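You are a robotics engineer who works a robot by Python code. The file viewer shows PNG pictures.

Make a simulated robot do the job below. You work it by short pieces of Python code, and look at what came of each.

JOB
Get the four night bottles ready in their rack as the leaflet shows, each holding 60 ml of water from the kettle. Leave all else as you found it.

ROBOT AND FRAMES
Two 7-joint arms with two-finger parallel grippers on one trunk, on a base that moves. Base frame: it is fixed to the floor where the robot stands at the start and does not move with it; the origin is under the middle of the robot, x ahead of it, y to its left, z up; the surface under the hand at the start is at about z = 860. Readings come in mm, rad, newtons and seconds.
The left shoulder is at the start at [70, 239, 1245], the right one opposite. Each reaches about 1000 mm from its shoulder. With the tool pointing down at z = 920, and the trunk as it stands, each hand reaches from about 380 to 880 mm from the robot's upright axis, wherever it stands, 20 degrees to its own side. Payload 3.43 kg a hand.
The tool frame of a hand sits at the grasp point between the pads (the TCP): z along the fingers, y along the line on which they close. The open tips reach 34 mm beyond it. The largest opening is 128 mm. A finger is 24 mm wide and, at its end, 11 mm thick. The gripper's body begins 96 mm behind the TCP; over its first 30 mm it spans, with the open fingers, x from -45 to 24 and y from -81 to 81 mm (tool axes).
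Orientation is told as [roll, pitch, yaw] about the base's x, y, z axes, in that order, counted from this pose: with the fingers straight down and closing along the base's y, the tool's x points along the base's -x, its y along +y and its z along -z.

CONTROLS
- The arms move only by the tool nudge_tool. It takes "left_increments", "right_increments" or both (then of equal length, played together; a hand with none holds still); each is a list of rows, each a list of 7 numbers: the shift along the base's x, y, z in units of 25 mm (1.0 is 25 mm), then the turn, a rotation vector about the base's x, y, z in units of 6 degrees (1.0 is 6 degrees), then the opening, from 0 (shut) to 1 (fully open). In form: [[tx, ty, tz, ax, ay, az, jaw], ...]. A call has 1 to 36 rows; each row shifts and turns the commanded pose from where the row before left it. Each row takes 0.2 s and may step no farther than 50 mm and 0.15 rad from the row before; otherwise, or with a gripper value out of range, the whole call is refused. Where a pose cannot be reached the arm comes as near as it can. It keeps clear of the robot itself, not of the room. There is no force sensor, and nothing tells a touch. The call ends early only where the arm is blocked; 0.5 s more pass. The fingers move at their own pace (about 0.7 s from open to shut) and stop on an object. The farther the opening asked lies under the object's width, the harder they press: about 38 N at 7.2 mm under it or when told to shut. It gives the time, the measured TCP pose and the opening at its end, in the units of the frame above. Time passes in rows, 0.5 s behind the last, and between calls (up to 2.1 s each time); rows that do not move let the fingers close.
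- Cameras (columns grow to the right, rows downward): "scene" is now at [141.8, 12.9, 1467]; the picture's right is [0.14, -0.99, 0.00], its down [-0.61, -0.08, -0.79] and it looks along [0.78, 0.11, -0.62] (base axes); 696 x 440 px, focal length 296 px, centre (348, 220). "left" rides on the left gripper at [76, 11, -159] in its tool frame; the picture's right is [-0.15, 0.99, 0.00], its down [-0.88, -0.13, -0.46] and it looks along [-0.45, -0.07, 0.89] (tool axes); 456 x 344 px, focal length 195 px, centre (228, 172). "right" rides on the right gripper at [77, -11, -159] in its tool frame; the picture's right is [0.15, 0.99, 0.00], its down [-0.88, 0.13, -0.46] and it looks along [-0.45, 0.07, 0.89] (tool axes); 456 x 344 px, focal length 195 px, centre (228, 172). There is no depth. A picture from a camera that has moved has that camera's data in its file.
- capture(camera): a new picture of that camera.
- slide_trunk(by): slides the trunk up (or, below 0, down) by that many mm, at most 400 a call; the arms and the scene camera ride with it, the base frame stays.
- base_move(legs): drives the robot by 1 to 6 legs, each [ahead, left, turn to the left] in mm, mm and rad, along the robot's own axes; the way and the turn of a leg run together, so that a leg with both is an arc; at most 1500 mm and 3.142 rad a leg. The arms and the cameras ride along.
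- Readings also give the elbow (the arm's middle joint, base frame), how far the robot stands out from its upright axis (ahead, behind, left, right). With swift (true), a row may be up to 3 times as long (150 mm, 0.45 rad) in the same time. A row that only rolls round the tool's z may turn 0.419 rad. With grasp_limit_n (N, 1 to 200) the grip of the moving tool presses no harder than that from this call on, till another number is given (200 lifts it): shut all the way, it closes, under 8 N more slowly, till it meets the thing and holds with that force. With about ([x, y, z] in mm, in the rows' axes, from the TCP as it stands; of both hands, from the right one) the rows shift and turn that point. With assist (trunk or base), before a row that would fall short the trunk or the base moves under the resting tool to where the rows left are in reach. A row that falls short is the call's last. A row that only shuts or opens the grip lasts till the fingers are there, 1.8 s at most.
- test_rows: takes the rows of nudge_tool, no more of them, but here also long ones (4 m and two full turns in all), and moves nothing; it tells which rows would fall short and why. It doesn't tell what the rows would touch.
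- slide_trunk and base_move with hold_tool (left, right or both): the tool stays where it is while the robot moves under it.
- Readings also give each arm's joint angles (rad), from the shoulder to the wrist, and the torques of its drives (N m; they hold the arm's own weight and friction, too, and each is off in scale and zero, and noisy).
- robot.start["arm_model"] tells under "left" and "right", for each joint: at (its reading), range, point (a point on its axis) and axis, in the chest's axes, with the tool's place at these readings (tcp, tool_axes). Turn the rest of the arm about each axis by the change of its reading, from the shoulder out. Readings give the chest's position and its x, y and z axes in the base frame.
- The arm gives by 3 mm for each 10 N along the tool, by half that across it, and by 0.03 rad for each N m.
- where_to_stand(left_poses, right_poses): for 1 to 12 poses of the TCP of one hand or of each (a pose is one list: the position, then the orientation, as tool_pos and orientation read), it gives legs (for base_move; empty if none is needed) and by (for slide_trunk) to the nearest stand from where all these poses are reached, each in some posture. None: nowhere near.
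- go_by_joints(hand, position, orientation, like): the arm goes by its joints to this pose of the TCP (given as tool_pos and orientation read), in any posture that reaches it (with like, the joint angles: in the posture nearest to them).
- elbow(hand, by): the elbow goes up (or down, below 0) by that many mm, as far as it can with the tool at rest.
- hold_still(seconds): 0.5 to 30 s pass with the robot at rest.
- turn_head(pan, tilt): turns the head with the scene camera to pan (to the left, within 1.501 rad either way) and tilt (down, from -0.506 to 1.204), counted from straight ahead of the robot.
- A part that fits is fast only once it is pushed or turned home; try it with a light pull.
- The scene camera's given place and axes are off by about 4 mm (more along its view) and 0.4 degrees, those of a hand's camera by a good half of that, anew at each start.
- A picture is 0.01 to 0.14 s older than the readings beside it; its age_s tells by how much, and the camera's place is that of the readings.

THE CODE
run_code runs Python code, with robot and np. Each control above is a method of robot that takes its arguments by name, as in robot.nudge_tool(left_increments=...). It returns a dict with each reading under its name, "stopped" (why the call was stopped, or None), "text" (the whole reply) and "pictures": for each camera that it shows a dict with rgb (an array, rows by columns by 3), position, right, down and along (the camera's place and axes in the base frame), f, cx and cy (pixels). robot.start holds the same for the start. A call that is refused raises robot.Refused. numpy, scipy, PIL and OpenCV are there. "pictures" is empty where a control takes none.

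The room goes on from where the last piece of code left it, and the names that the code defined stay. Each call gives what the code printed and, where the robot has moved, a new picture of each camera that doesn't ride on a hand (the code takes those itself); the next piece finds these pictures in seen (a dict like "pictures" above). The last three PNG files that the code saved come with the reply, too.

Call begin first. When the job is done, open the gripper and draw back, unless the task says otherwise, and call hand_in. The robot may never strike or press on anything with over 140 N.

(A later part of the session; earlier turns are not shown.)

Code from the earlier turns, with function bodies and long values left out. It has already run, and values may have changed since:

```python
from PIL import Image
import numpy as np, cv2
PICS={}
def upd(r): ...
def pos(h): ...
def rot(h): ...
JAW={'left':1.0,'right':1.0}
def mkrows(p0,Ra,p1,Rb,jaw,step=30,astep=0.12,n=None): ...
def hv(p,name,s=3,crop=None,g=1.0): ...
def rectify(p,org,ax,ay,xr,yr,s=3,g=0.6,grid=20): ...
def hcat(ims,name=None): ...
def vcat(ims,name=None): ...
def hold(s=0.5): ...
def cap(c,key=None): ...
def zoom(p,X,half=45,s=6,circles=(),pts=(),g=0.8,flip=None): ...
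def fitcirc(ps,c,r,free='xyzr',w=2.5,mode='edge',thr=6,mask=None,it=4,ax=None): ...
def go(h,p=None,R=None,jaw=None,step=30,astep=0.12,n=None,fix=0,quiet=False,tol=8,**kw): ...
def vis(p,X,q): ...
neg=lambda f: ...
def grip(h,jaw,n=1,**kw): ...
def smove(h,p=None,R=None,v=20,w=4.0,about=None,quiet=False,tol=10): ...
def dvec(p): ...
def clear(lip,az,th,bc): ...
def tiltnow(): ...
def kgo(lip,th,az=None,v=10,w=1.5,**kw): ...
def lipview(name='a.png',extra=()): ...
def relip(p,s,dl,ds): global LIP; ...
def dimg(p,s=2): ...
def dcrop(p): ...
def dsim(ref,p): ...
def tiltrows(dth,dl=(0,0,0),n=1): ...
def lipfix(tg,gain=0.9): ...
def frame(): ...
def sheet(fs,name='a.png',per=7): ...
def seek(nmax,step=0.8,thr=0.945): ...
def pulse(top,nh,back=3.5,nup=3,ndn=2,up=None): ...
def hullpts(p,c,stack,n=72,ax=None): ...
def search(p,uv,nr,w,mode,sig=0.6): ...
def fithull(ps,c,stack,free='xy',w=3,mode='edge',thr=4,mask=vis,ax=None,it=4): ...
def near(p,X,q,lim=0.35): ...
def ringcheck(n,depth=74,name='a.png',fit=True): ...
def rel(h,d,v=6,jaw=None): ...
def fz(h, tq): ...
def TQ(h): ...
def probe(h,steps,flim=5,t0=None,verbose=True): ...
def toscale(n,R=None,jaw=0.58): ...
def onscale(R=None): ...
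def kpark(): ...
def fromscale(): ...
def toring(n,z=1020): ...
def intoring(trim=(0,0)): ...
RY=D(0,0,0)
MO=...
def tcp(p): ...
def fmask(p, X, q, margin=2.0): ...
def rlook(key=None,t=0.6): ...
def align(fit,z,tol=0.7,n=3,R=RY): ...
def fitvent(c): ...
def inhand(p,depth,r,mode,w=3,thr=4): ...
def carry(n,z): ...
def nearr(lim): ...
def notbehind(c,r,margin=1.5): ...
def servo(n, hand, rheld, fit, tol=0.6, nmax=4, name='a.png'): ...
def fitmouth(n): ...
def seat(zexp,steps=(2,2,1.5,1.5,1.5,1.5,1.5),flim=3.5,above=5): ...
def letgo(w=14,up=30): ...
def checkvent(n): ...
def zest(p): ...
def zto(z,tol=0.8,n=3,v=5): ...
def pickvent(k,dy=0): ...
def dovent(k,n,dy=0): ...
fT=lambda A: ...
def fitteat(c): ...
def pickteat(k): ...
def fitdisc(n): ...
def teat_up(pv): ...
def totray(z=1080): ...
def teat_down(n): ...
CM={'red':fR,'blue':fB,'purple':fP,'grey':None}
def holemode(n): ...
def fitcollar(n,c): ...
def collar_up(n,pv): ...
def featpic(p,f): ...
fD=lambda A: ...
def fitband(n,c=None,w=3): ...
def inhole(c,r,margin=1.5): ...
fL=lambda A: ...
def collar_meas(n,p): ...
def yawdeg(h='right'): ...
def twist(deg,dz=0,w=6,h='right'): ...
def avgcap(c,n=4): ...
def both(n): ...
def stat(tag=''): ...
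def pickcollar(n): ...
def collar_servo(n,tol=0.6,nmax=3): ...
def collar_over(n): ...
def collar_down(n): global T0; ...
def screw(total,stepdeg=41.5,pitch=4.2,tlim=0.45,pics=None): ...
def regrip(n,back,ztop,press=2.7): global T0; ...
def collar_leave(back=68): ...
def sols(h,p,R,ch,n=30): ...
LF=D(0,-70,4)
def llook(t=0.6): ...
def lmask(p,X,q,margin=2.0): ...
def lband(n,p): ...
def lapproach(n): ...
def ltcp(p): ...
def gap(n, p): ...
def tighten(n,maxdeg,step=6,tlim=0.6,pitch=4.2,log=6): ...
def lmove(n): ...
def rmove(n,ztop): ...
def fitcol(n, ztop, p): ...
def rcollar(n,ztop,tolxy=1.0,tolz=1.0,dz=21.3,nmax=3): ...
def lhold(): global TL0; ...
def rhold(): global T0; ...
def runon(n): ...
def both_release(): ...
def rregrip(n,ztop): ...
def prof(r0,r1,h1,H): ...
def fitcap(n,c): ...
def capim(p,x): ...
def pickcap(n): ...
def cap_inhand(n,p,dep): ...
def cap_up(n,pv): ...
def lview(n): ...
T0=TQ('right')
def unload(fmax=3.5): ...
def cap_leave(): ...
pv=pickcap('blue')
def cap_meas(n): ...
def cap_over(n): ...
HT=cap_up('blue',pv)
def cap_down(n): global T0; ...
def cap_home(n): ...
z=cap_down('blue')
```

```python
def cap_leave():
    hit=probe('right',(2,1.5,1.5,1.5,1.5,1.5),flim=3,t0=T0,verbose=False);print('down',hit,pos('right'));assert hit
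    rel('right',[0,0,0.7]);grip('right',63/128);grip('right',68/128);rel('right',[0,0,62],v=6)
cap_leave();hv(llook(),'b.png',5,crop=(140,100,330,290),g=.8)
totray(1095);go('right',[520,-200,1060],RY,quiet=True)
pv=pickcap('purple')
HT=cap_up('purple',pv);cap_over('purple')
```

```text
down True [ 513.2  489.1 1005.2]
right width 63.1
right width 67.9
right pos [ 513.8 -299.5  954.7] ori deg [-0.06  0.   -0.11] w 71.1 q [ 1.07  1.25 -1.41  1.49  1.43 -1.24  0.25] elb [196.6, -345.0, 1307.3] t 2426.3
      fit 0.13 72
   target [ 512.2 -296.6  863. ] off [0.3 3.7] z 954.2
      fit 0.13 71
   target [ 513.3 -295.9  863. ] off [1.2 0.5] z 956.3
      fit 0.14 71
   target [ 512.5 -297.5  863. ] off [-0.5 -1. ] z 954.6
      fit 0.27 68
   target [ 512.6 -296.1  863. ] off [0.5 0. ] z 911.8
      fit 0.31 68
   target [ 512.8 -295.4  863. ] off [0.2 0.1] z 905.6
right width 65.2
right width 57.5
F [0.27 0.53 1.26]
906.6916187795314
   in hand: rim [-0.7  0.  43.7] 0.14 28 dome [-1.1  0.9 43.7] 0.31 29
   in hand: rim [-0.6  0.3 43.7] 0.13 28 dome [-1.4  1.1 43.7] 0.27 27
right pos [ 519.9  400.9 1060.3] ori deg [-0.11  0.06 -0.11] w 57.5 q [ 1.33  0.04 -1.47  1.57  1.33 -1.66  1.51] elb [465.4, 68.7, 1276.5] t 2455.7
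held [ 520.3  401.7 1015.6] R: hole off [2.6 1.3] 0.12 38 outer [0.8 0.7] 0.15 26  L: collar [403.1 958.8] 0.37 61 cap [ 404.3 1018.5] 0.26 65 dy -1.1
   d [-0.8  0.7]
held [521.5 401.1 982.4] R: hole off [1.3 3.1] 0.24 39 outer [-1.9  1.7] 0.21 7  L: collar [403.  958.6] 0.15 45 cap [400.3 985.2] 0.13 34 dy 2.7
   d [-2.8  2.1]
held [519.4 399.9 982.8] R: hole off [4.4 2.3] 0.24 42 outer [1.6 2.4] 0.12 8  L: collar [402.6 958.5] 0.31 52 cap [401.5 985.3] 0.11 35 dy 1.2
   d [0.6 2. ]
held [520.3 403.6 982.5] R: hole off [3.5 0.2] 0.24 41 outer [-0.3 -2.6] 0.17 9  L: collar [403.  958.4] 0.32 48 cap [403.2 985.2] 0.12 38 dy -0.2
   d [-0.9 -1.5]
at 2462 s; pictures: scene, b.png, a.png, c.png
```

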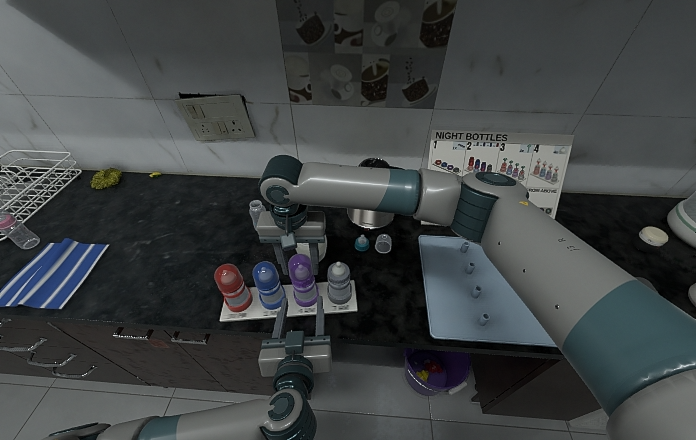

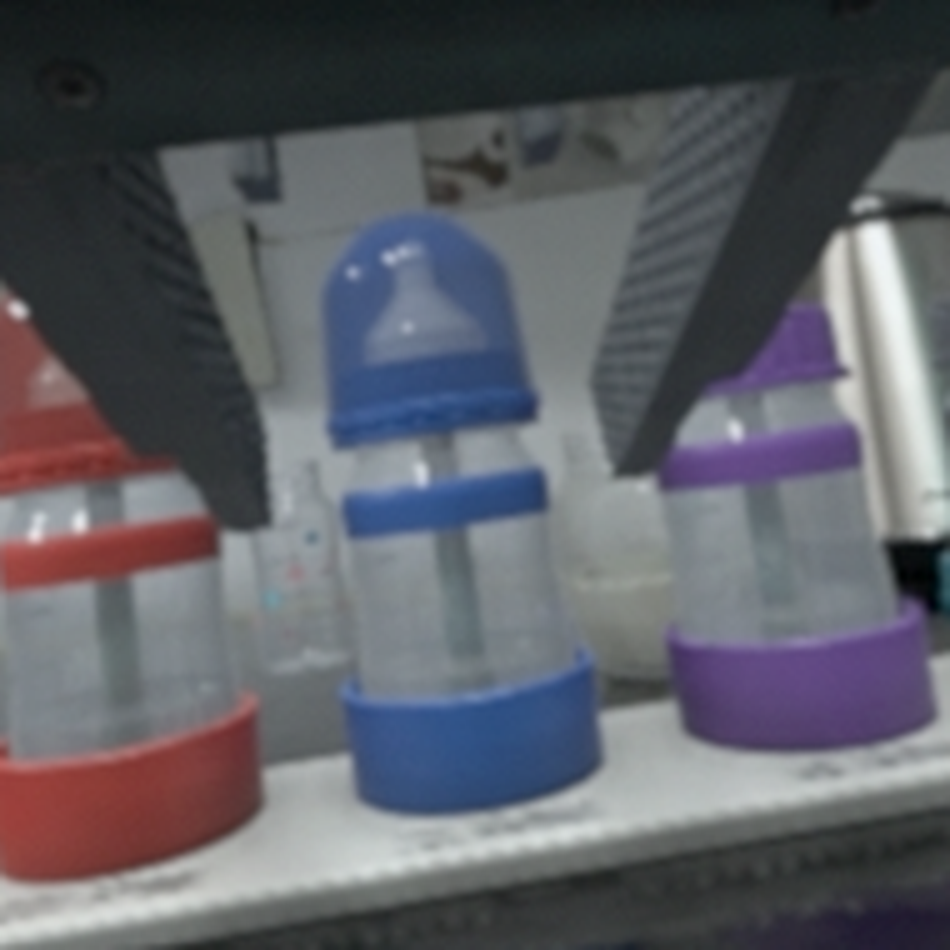

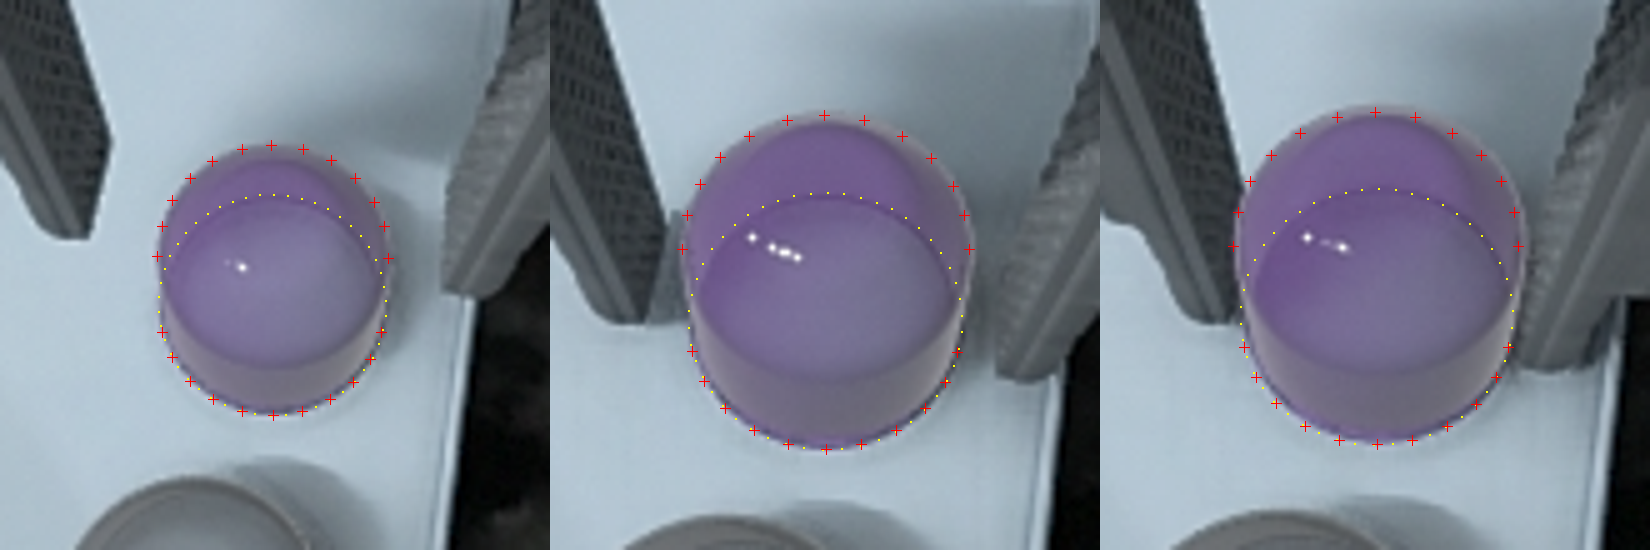

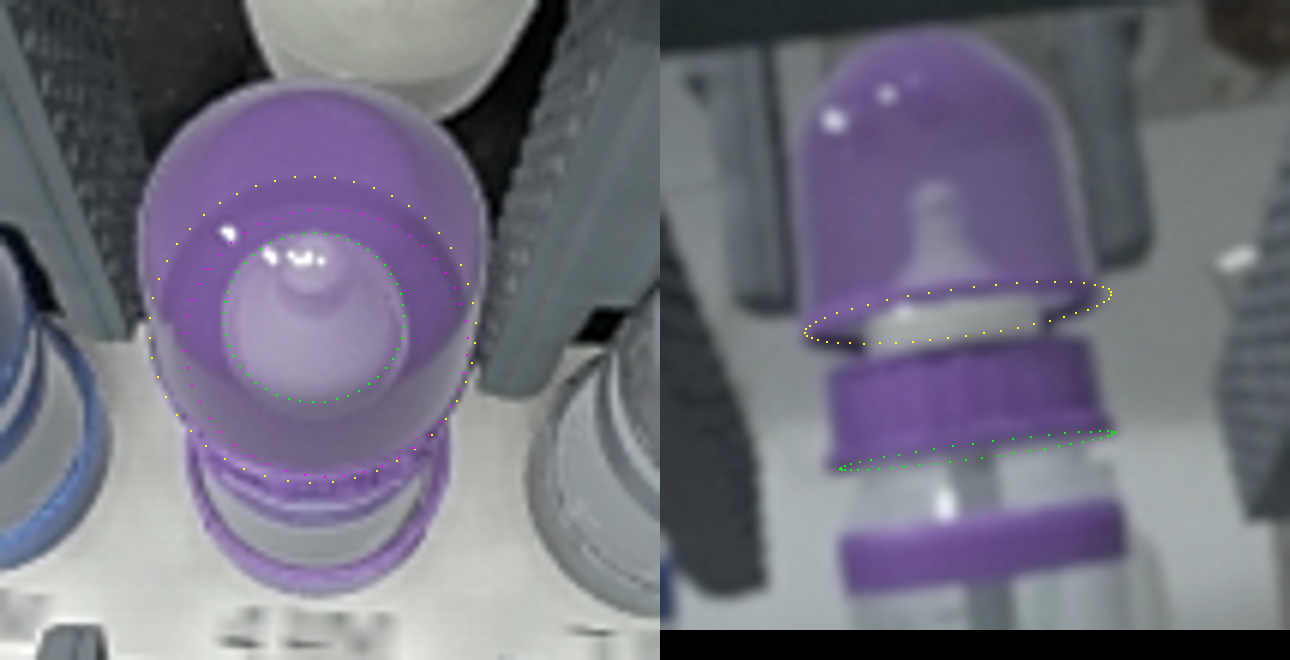

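```python
z=cap_down('purple')
if z<1007.5: cap_home('purple')
else: hcat(cap_meas('purple')[2],'a.png')
```

```text
cmd 1020.5 [ 521.3  405.  1021.2] F [ 1.  -1.2 -1.4] w 57.5
cmd 1018.5 [ 521.3  405.3 1018.7] F [ 1.  -1.  -1.4] w 57.5
cmd 1016.5 [ 520.   404.2 1016.4] F [ 0.8 -1.1 -0.7] w 57.5
cmd 1014.5 [ 519.6  404.9 1015.6] F [ 0.9 -0.9 -1. ] w 57.5
cmd 1012.5 [ 520.2  406.4 1012.7] F [ 0.3 -0.5  0.1] w 57.5
cmd 1010.5 [ 520.5  403.5 1010.2] F [ 0.1 -1.2  0.2] w 57.5
cmd 1008.5 [ 519.9  404.1 1009.3] F [ 1.  -0.6  0.5] w 57.5
cmd 1006.5 [ 519.8  403.9 1006.9] F [ 1.6 -1.2 -1.2] w 57.5
cmd 1005.0 [ 520.5  404.4 1004.5] F [ 0.4 -0.9 -1.6] w 57.5
cmd 1003.5 [ 521.1  403.9 1004.3] F [ 1.  -0.6 -0.3] w 57.5
cmd 1002.0 [ 520.6  404.5 1004.4] F [ 0.8 -0.9  2. ] w 57.5
cmd 1000.5 [ 520.2  404.8 1004.6] F [ 1.7 -2.7  5.7] w 57.5
True 1004.4502294430695
right width 56.9
cmd 1002.5 [ 520.2  404.2 1004.4] F [ 1.9 -3.1  9.8] w 56.9
cmd 1000.5 [ 520.2  404.2 1004.4] F [ 1.4 -4.2 15.1] w 56.9
cmd 998.5 [ 520.1  404.  1004.3] F [ 1.5 -2.7 19.3] w 56.9
cmd 996.5 [ 520.2  404.2 1004.2] F [ 1.  -4.5 24.6] w 56.9
cmd 995.0 [ 520.2  404.1 1004.1] F [ 1.9 -3.3 25.8] w 56.9
cmd 993.5 [ 519.3  403.9 1002.6] F [ 1.1 -3.1 26.2] w 57.0
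unloaded [ 519.8  403.9 1003.1] [ 1.3 -2.5  2.4]
pull 4.899999999999977 [ 2.1 -3.1 -2.1]
at 2488 s; pictures: scene, a.png
```

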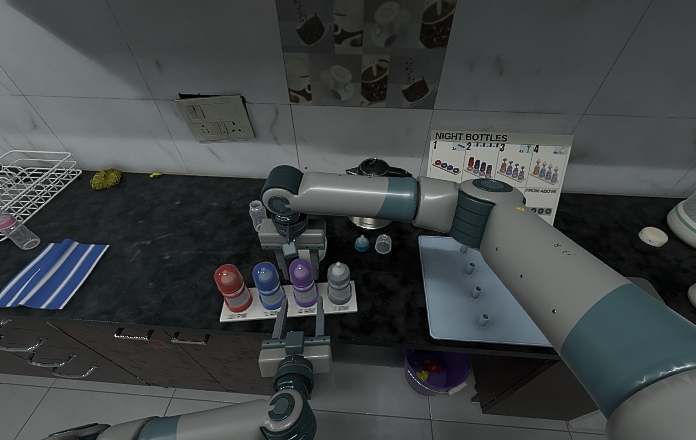

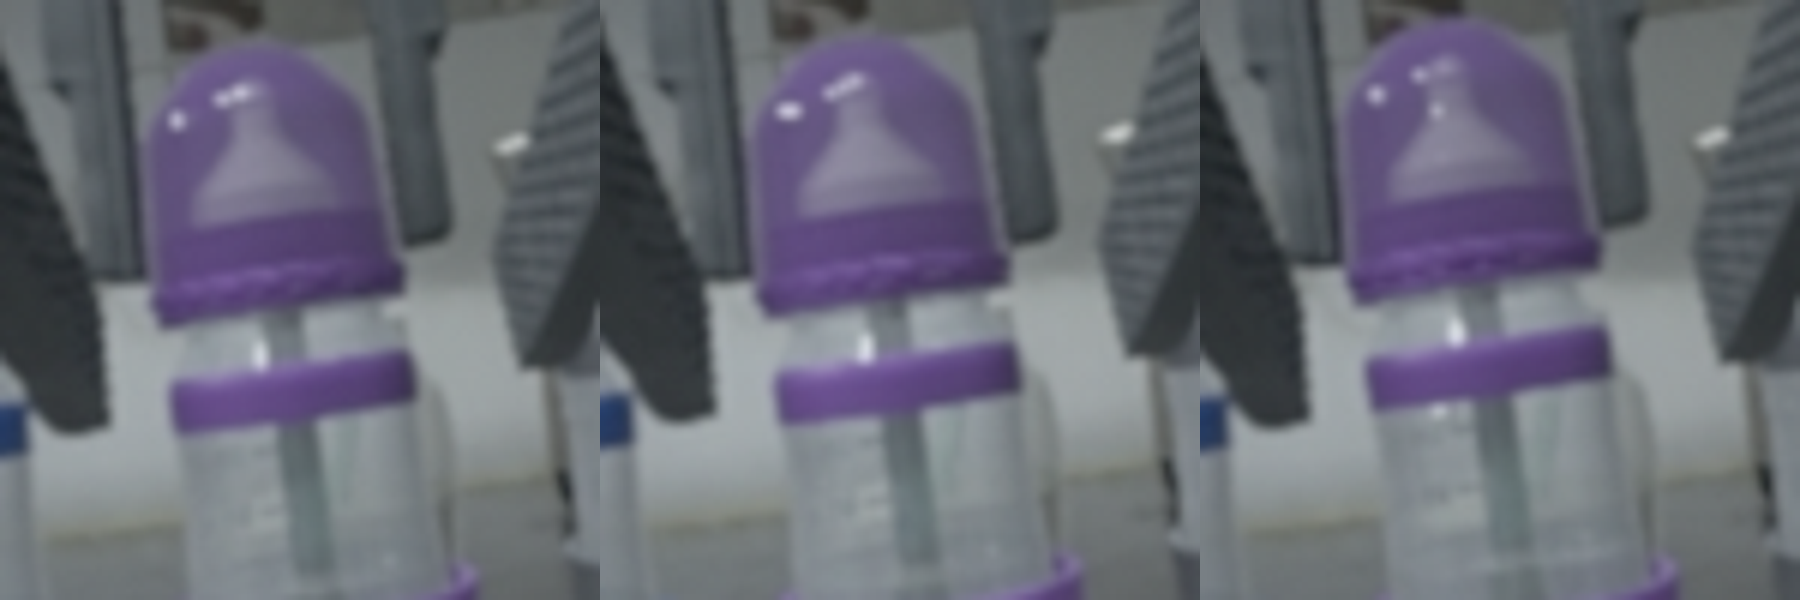

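```python
rel('right',[0,-2.5,0]);cap_leave();hv(llook(),'b.png',5,crop=(140,100,330,290),g=.8)
totray(1095);go('right',[480,-200,1060],RY,quiet=True)
pv=pickcap('grey')
```

```text
down True [ 519.7  402.8 1003.2]
right width 63.0
right width 68.0
right pos [ 438.1 -290.   954.8] ori deg [-0.23  0.06  0.11] w 70.9 q [ 0.99  1.4  -1.42  1.74  1.4  -1.18  0.36] elb [134.7, -367.4, 1326.9] t 2508.9
      fit 0.14 72
   target [ 436.3 -290.7  863. ] off [-1.2 -0.7] z 955.1
      fit 0.13 71
   target [ 436.3 -290.2  863. ] off [0.2 0.2] z 955.4
      fit 0.26 67
   target [ 435.9 -291.4  863. ] off [0.3 0.2] z 910.1
      fit 0.31 68
   target [ 436.7 -290.5  863. ] off [ 1.  -0.4] z 905.8
right width 65.0
right width 57.5
F [-0.77  0.96  0.74]
905.7480001600302
at 2521 s; pictures: scene, b.png, a.png
```

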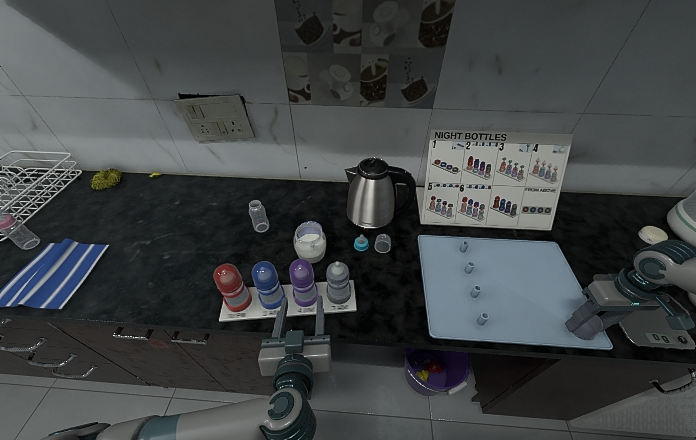

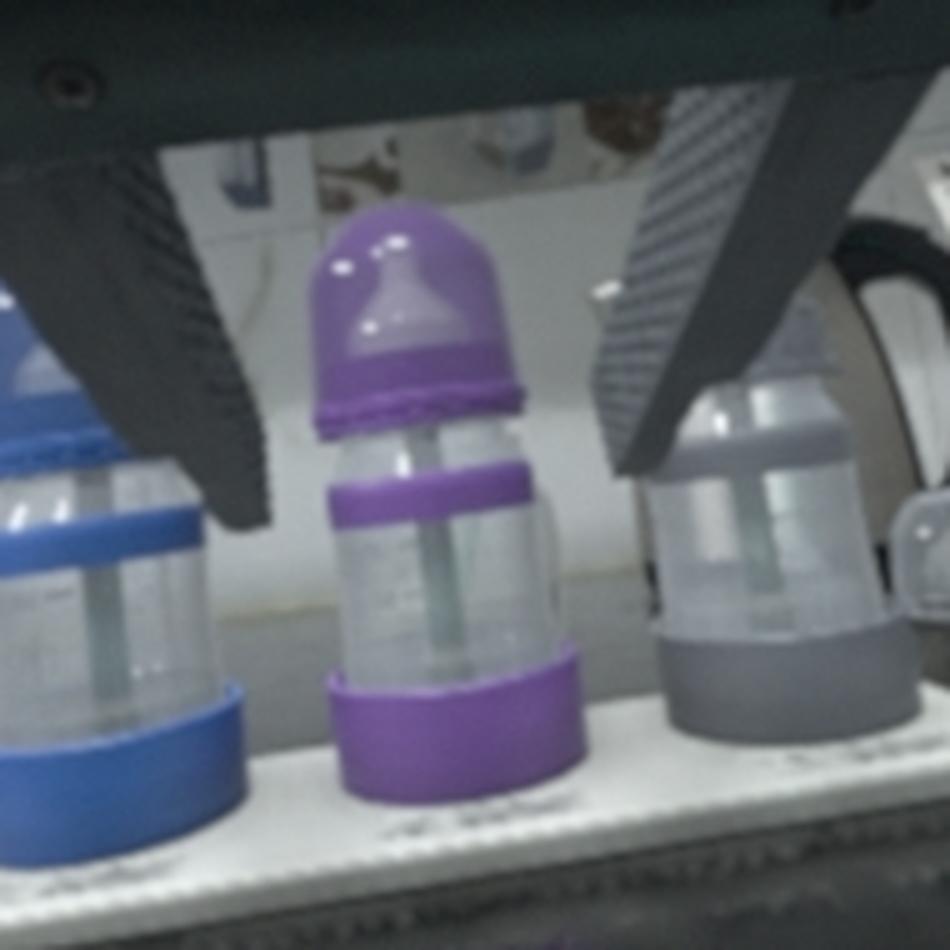

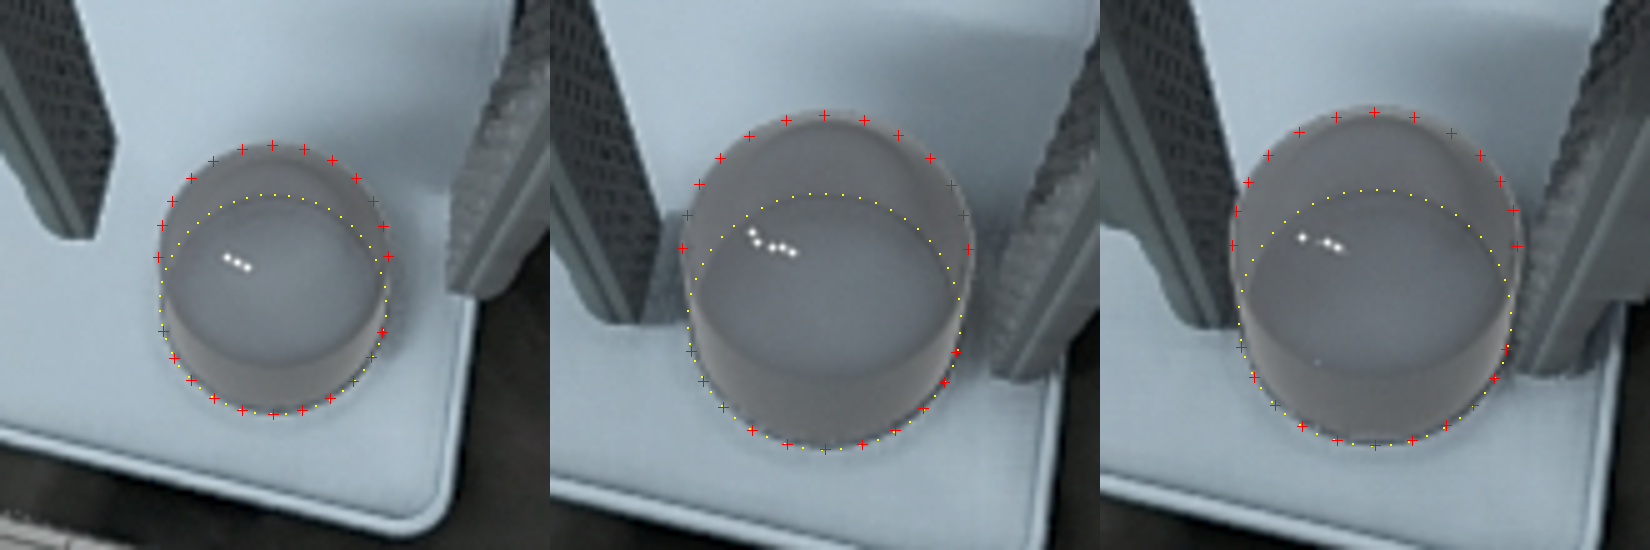

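```python
HT=cap_up('grey',pv)
def lview(n):
    tg=np.array([MO[n][0]-84,MO[n][1]-3,965])
    t=robot.test_rows(left_increments=[[float(x) for x in w] for w in mkrows(pos('left'),rot('left'),tg,LF,JAW['left'],20)])['text'];print(t)
    if 'short' not in t: smove('left',tg,LF,v=15)
cap_over('grey')
```

```text
in hand: rim [-1.3 -0.1 42.7] 0.12 28 dome [-1.6  0.9 42.7] 0.21 28
   in hand: rim [-0.9 -0.1 42.7] 0.22 26 dome [-1.6  0.9 42.7] 0.22 29
every row is in reach
left pos [444.9 309.4 964.8] ori deg [  0.11 -69.9    3.95] w 68.6 q [ 0.3   0.29 -1.37  2.11  2.28  1.65 -1.85] elb [174.5, 623.9, 978.8] t 2529.9
right pos [ 529.4  308.4 1059.1] ori deg [-0.11  0.52  0.06] w 57.5 q [ 1.32  0.24 -1.46  1.72  1.34 -1.66  1.46] elb [458.9, -22.1, 1275.8] t 2537.6
held [ 530.1  308.7 1017.2] R: hole off [1.3 6.5] 0.12 40 outer [-0.7  6.4] 0.11 24  L: collar [314.5 957.4] 0.19 66 cap [ 309.  1018.5] 0.25 41 dy 5.5
   d [-2.2  6.2]
Traceback (most recent call last):
  File "code191", line 6, in <module>
    cap_over('grey')
    ~~~~~~~~^^^^^^^^
  File "code186", line 14, in cap_over
    d,dy,ims=cap_meas(n);print('   d',d.round(1));assert np.linalg.norm(d)<6
                                                         ^^^^^^^^^^^^^^^^^^^
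AssertionError
at 2538 s; pictures: scene
```

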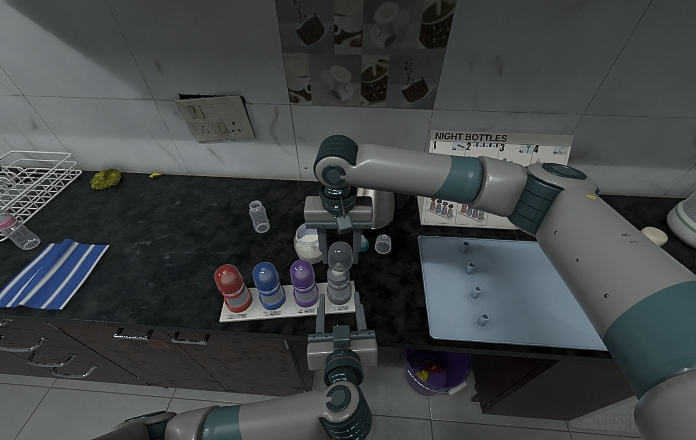

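```python
MO['grey']=np.array([528.5,314.3])
rel('right',[-1.8,5.2,0],v=3)
d,dy,ims=cap_meas('grey');print('   d',d.round(1));assert np.linalg.norm(d)<3
rel('right',[0,0,-31],v=4)
for i in range(3):
    d,dy,ims=cap_meas('grey');print('   d',d.round(1));assert np.linalg.norm(d)<6
    if np.linalg.norm(d)<0.9 or i==2: break
    rel('right',[*(d*0.7),0])
hcat(ims,'c.png')
```

```text
held [ 528.5  314.2 1017.4] R: hole off [2.6 0.6] 0.02 41 outer [0.4 0.7] 0.11 25  L: collar [314.  957.6] 0.15 64 cap [ 314.9 1018.6] 0.14 43 dy -0.9
   d [-1.   0.3]
held [528.5 313.3 985.7] R: hole off [4.3 1.4] 0.13 44 outer [1.7 1.3] 0.13 27  L: collar [314.8 957.7] 0.17 65 cap [312.  985.1] 0.16 57 dy 2.8
   d [0.6 1. ]
held [529.3 314.1 985.5] R: hole off [2.7 0.9] 0.12 43 outer [0.1 0.9] 0.13 27  L: collar [314.6 957.6] 0.17 62 cap [311.9 985.1] 0.17 59 dy 2.6
   d [-1.1  0.6]
held [528.4 316.4 986.5] R: hole off [4.6 0.1] 0.18 42 outer [ 2. -0.] 0.13 27  L: collar [314.9 957.6] 0.29 67 cap [312.  984.4] 0.23 61 dy 2.9
   d [ 0.9 -0.3]
at 2544 s; pictures: scene, c.png
```

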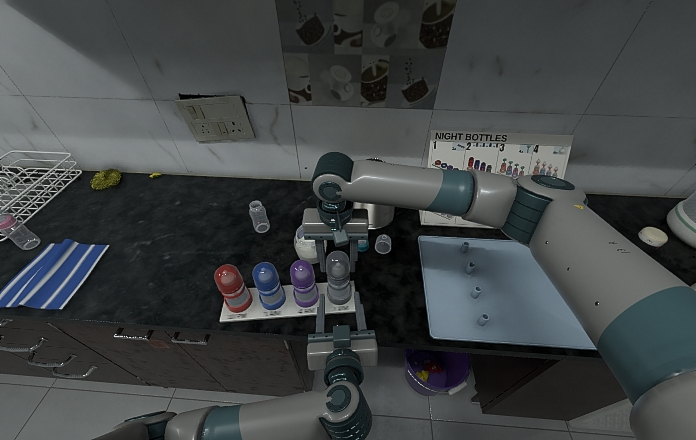

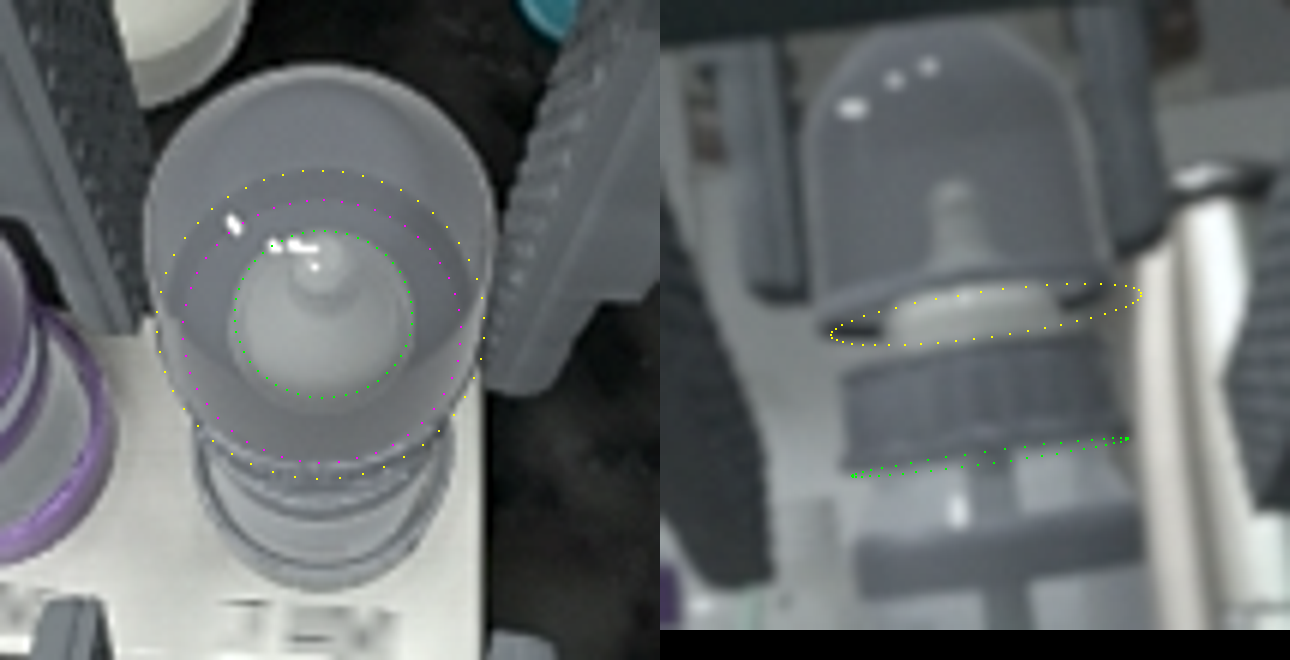

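```python
z=cap_down('grey')
if z<1007.5: cap_home('grey')
else: hcat(cap_meas('grey')[2],'a.png')
```

```text
cmd 1020.3 [ 528.8  314.7 1019.3] F [0.1 0.2 0.1] w 57.5
cmd 1018.3 [ 529.   313.2 1017.8] F [-0.6  0.5  0.8] w 57.5
cmd 1016.3 [ 528.2  315.9 1015. ] F [0.3 0.  0.2] w 57.5
cmd 1014.3 [ 528.5  316.7 1013.8] F [-0.2  0.5  0.8] w 57.5
cmd 1012.3 [ 527.   315.9 1010.6] F [ 0.1  0.  -0.1] w 57.5
cmd 1010.3 [ 527.7  315.9 1009. ] F [0.2 0.2 0.8] w 57.5
cmd 1008.3 [ 526.5  316.  1006.1] F [-0.2  0.4  0.7] w 57.2
cmd 1006.3 [ 528.3  316.5 1006. ] F [0.2 0.2 2. ] w 57.2
cmd 1004.8 [ 527.   316.6 1006.1] F [0.9 0.3 1.8] w 57.2
cmd 1003.3 [ 527.4  316.2 1005.9] F [0.9 1.1 5.8] w 57.5
True 1005.2274212568487
right width 57.2
cmd 1001.4 [ 528.2  315.7 1003.5] F [ 1.3 -0.3  6.2] w 57.2
cmd 999.4 [ 528.1  315.5 1003.4] F [ 2.1 -0.1 12. ] w 57.2
cmd 997.4 [ 528.1  315.7 1003.4] F [ 0.8 -1.4 16.1] w 57.2
cmd 995.4 [ 528.1  315.7 1003.3] F [ 0.2 -0.5 20.4] w 57.2
cmd 993.9 [ 526.8  315.8 1003.8] F [ 0.1 -2.6 23.9] w 57.2
cmd 992.4 [ 527.   314.6 1003.2] F [-0.3 -1.6 26.3] w 57.2
unloaded [ 527.2  314.9 1003.8] [2.  1.2 3.2]
pull 5.400000000000091 [-0.7  0.2  0.1]
at 2569 s; pictures: scene, a.png
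```

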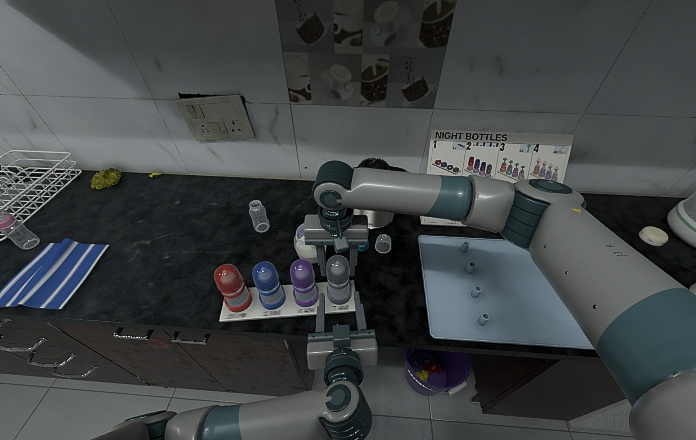

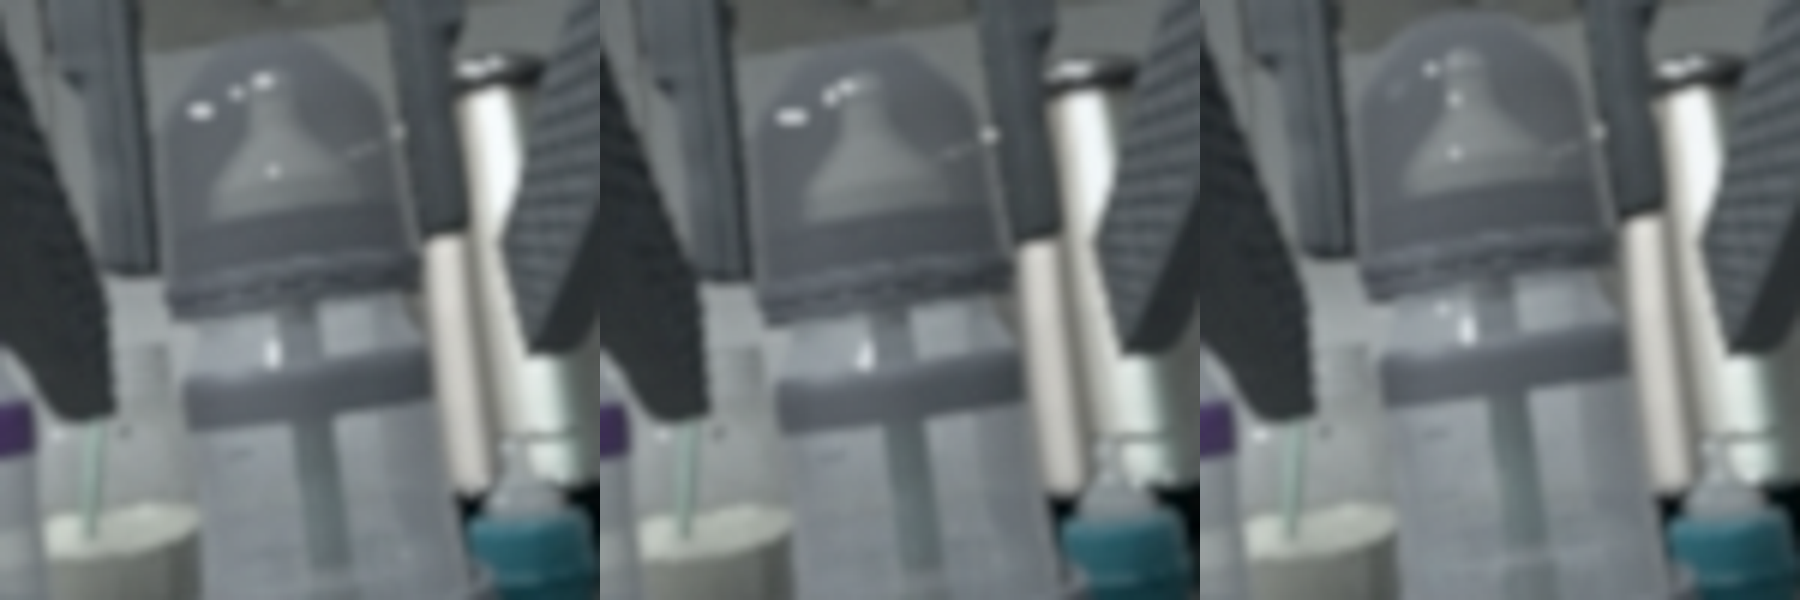

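```python
cap_leave();smove('right',[*pos('right')[:2],1120],RY,v=15,quiet=True)
grip('right',1.0);smove('right',[545,445,1150],RY,v=20)
smove('left',[420,440,960],LF,v=15,quiet=True);grip('left',1.0)
pl=(hold(.6),avgcap('left',4))[1];hv(pl,'a.png',5,crop=(60,110,400,290),g=.8)
pr=avgcap('right',3);hv(pr,'b.png',5,crop=(80,120,380,300),g=.8)
for n in ('red','blue','purple','grey'):
    xb,e,m=fithull([pl],[*MO[n],940.5],[(-5.5,27.4),(5.5,27.4)],'yz',w=3.5,mode=CM[n] or fD,mask=lmask)
    xr,er,mr=fithull([pl],[*MO[n],884],[(-12.5,32.3),(12.5,32.3)],'yz',w=4,mode=CM[n] or 'edge',mask=lmask)
    print(n,'band',xb[1:3].round(1),m,'ring',xr[1:3].round(1),mr,'diff',(xb-xr)[1:3].round(1))
```

```text
down True [ 528.6  316.  1003.6]
right width 63.0
right width 68.1
right width 127.9
right pos [ 544.2  448.6 1150. ] ori deg [-0.06  0.    0.  ] w 127.9 q [ 1.46 -0.09 -1.39  1.38  1.42 -1.74  1.45] elb [469.3, 122.5, 1337.1] t 2582.9
left width 127.8
red band [575.6 941.3] 39 ring [577.4 885.5] 67 diff [-1.8 55.8]
blue band [488.1 941.3] 40 ring [490.  885.5] 66 diff [-1.9 55.8]
purple band [399.4 941.6] 37 ring [401.7 886. ] 65 diff [-2.3 55.6]
grey band [315.9 941.2] 36 ring [314.1 884.5] 57 diff [ 1.8 56.6]
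at 2588 s; pictures: scene, a.png, b.png
```

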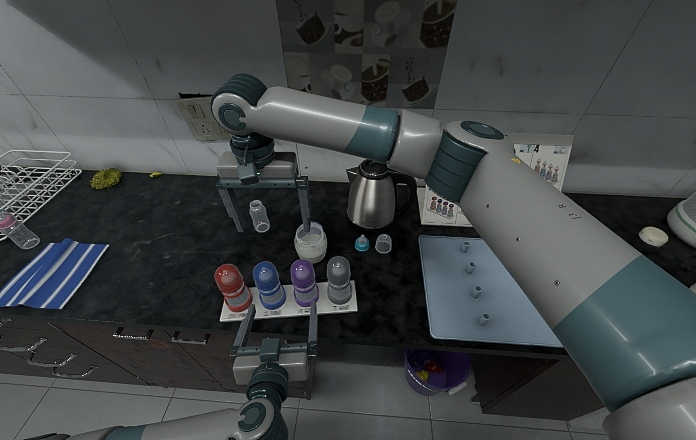

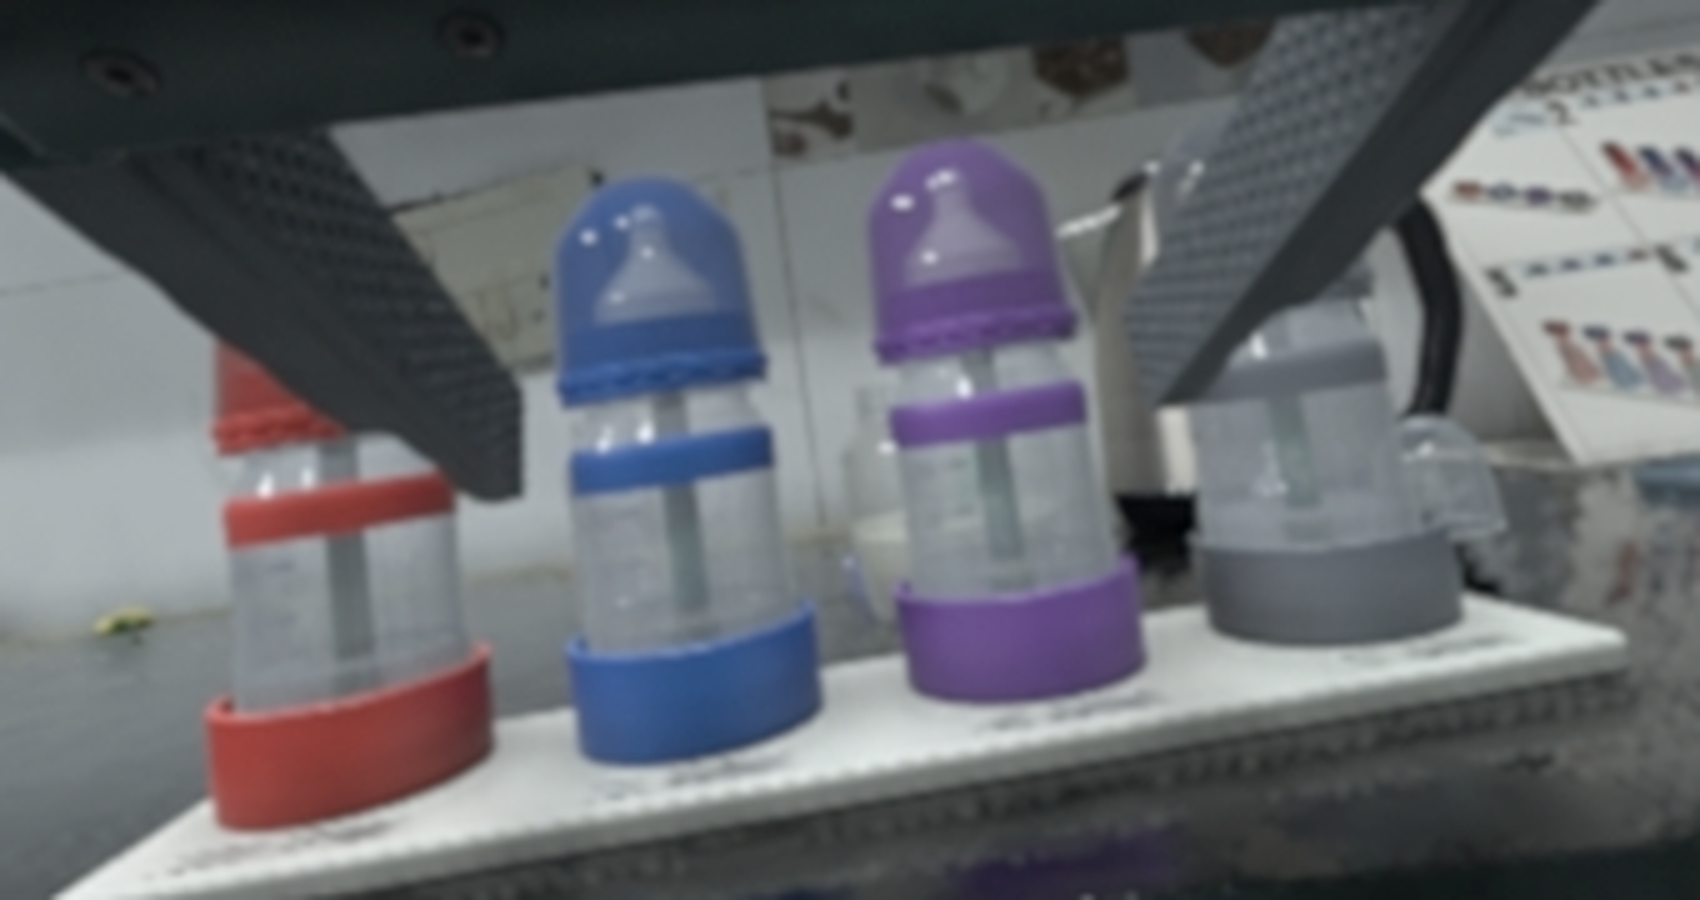

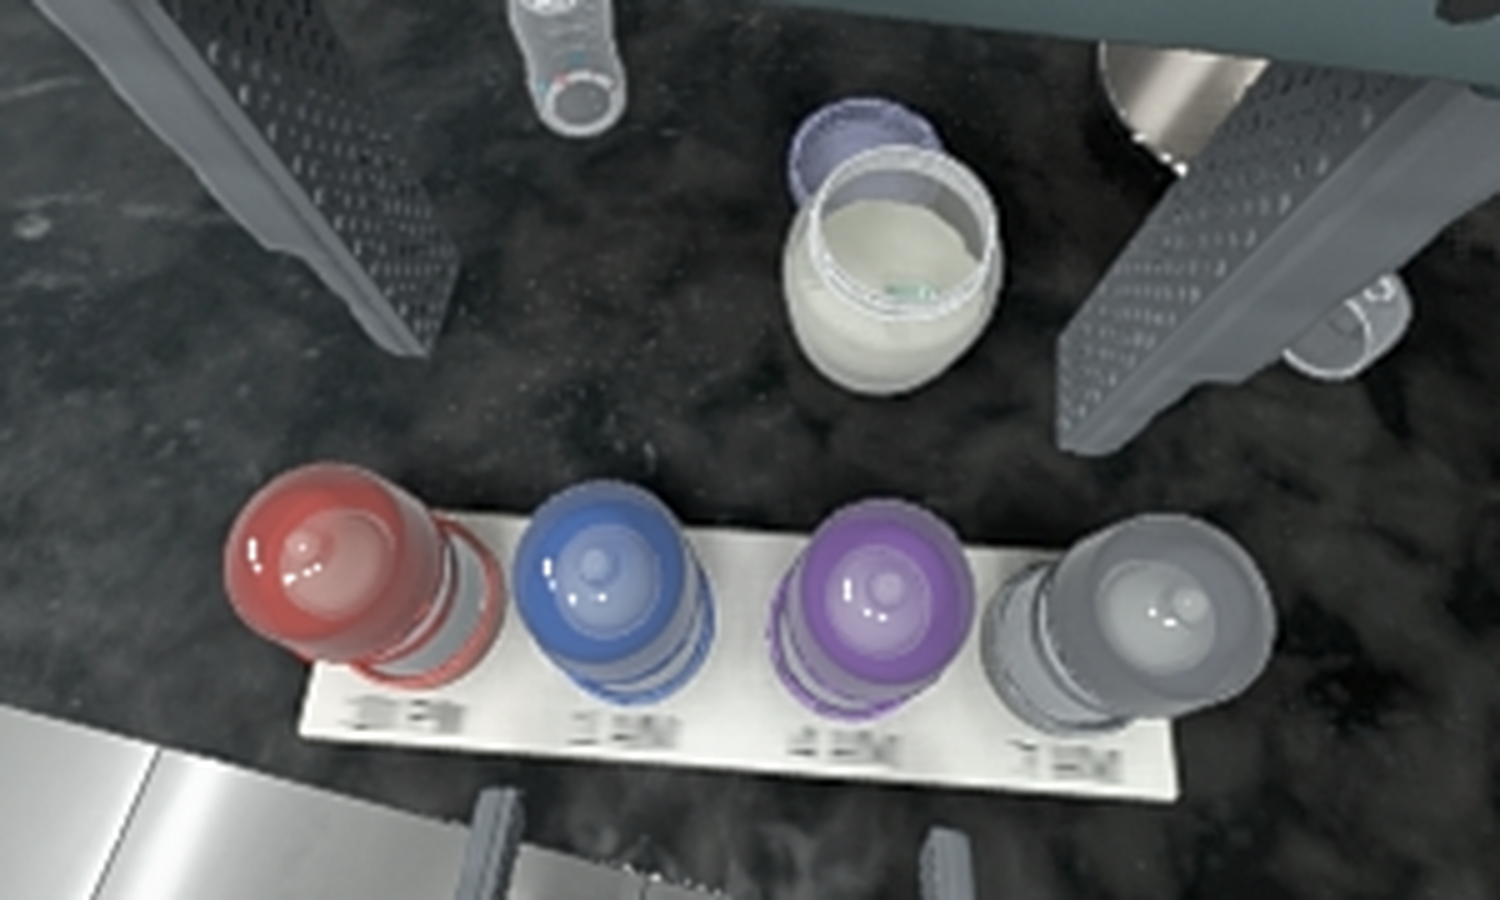

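```python
smove('right',[500,-120,1150],RY,v=25)
smove('left',[410,480,1000],LF,v=15,quiet=True);smove('left',[450,760,1060],LF,v=20)
upd(robot.turn_head(pan=0,tilt=0.8));hold(.6);pf=cap('scene')
print({k:(PICS[k]['position'].round(0),PICS[k]['along'].round(2)) for k in ('s0','s1','s2','home_scene')})
a=rectify(PICS['s0'],[0,0,862],[0,-1,0],[1,0,0],(-900,750),(380,1050),s=1.1,grid=100)
b=rectify(pf,[0,0,862],[0,-1,0],[1,0,0],(-900,750),(380,1050),s=1.1,grid=100)
vcat([a,b],'a.png')
Image.fromarray(PICS['s0']['rgb']).resize((1392,880),Image.LANCZOS).save('b.png')
```

```text
right pos [ 501.1 -122.6 1149.8] ori deg [0.06 0.   0.  ] w 127.9 q [ 1.41  1.19 -1.33  1.98  1.55 -1.67  0.78] elb [235.3, -335.7, 1355.7] t 2596.2
left pos [ 449.4  759.7 1059.8] ori deg [  0.11 -70.13   4.13] w 127.8 q [ 0.22  1.57 -1.14  2.35  2.44  0.99 -1.07] elb [68.7, 958.1, 1352.0] t 2603.2
{'s0': (array([ 142.,   13., 1467.]), array([ 0.78,  0.11, -0.62])), 's1': (array([ 141.,  -22., 1467.]), array([ 0.79, -0.2 , -0.58])), 's2': (array([ 139.,   34., 1469.]), array([ 0.76,  0.28, -0.59])), 'home_scene': (array([ 181.,  237., 1469.]), array([ 0.78, -0.16, -0.61]))}
at 2605 s; pictures: scene, a.png, b.png
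```

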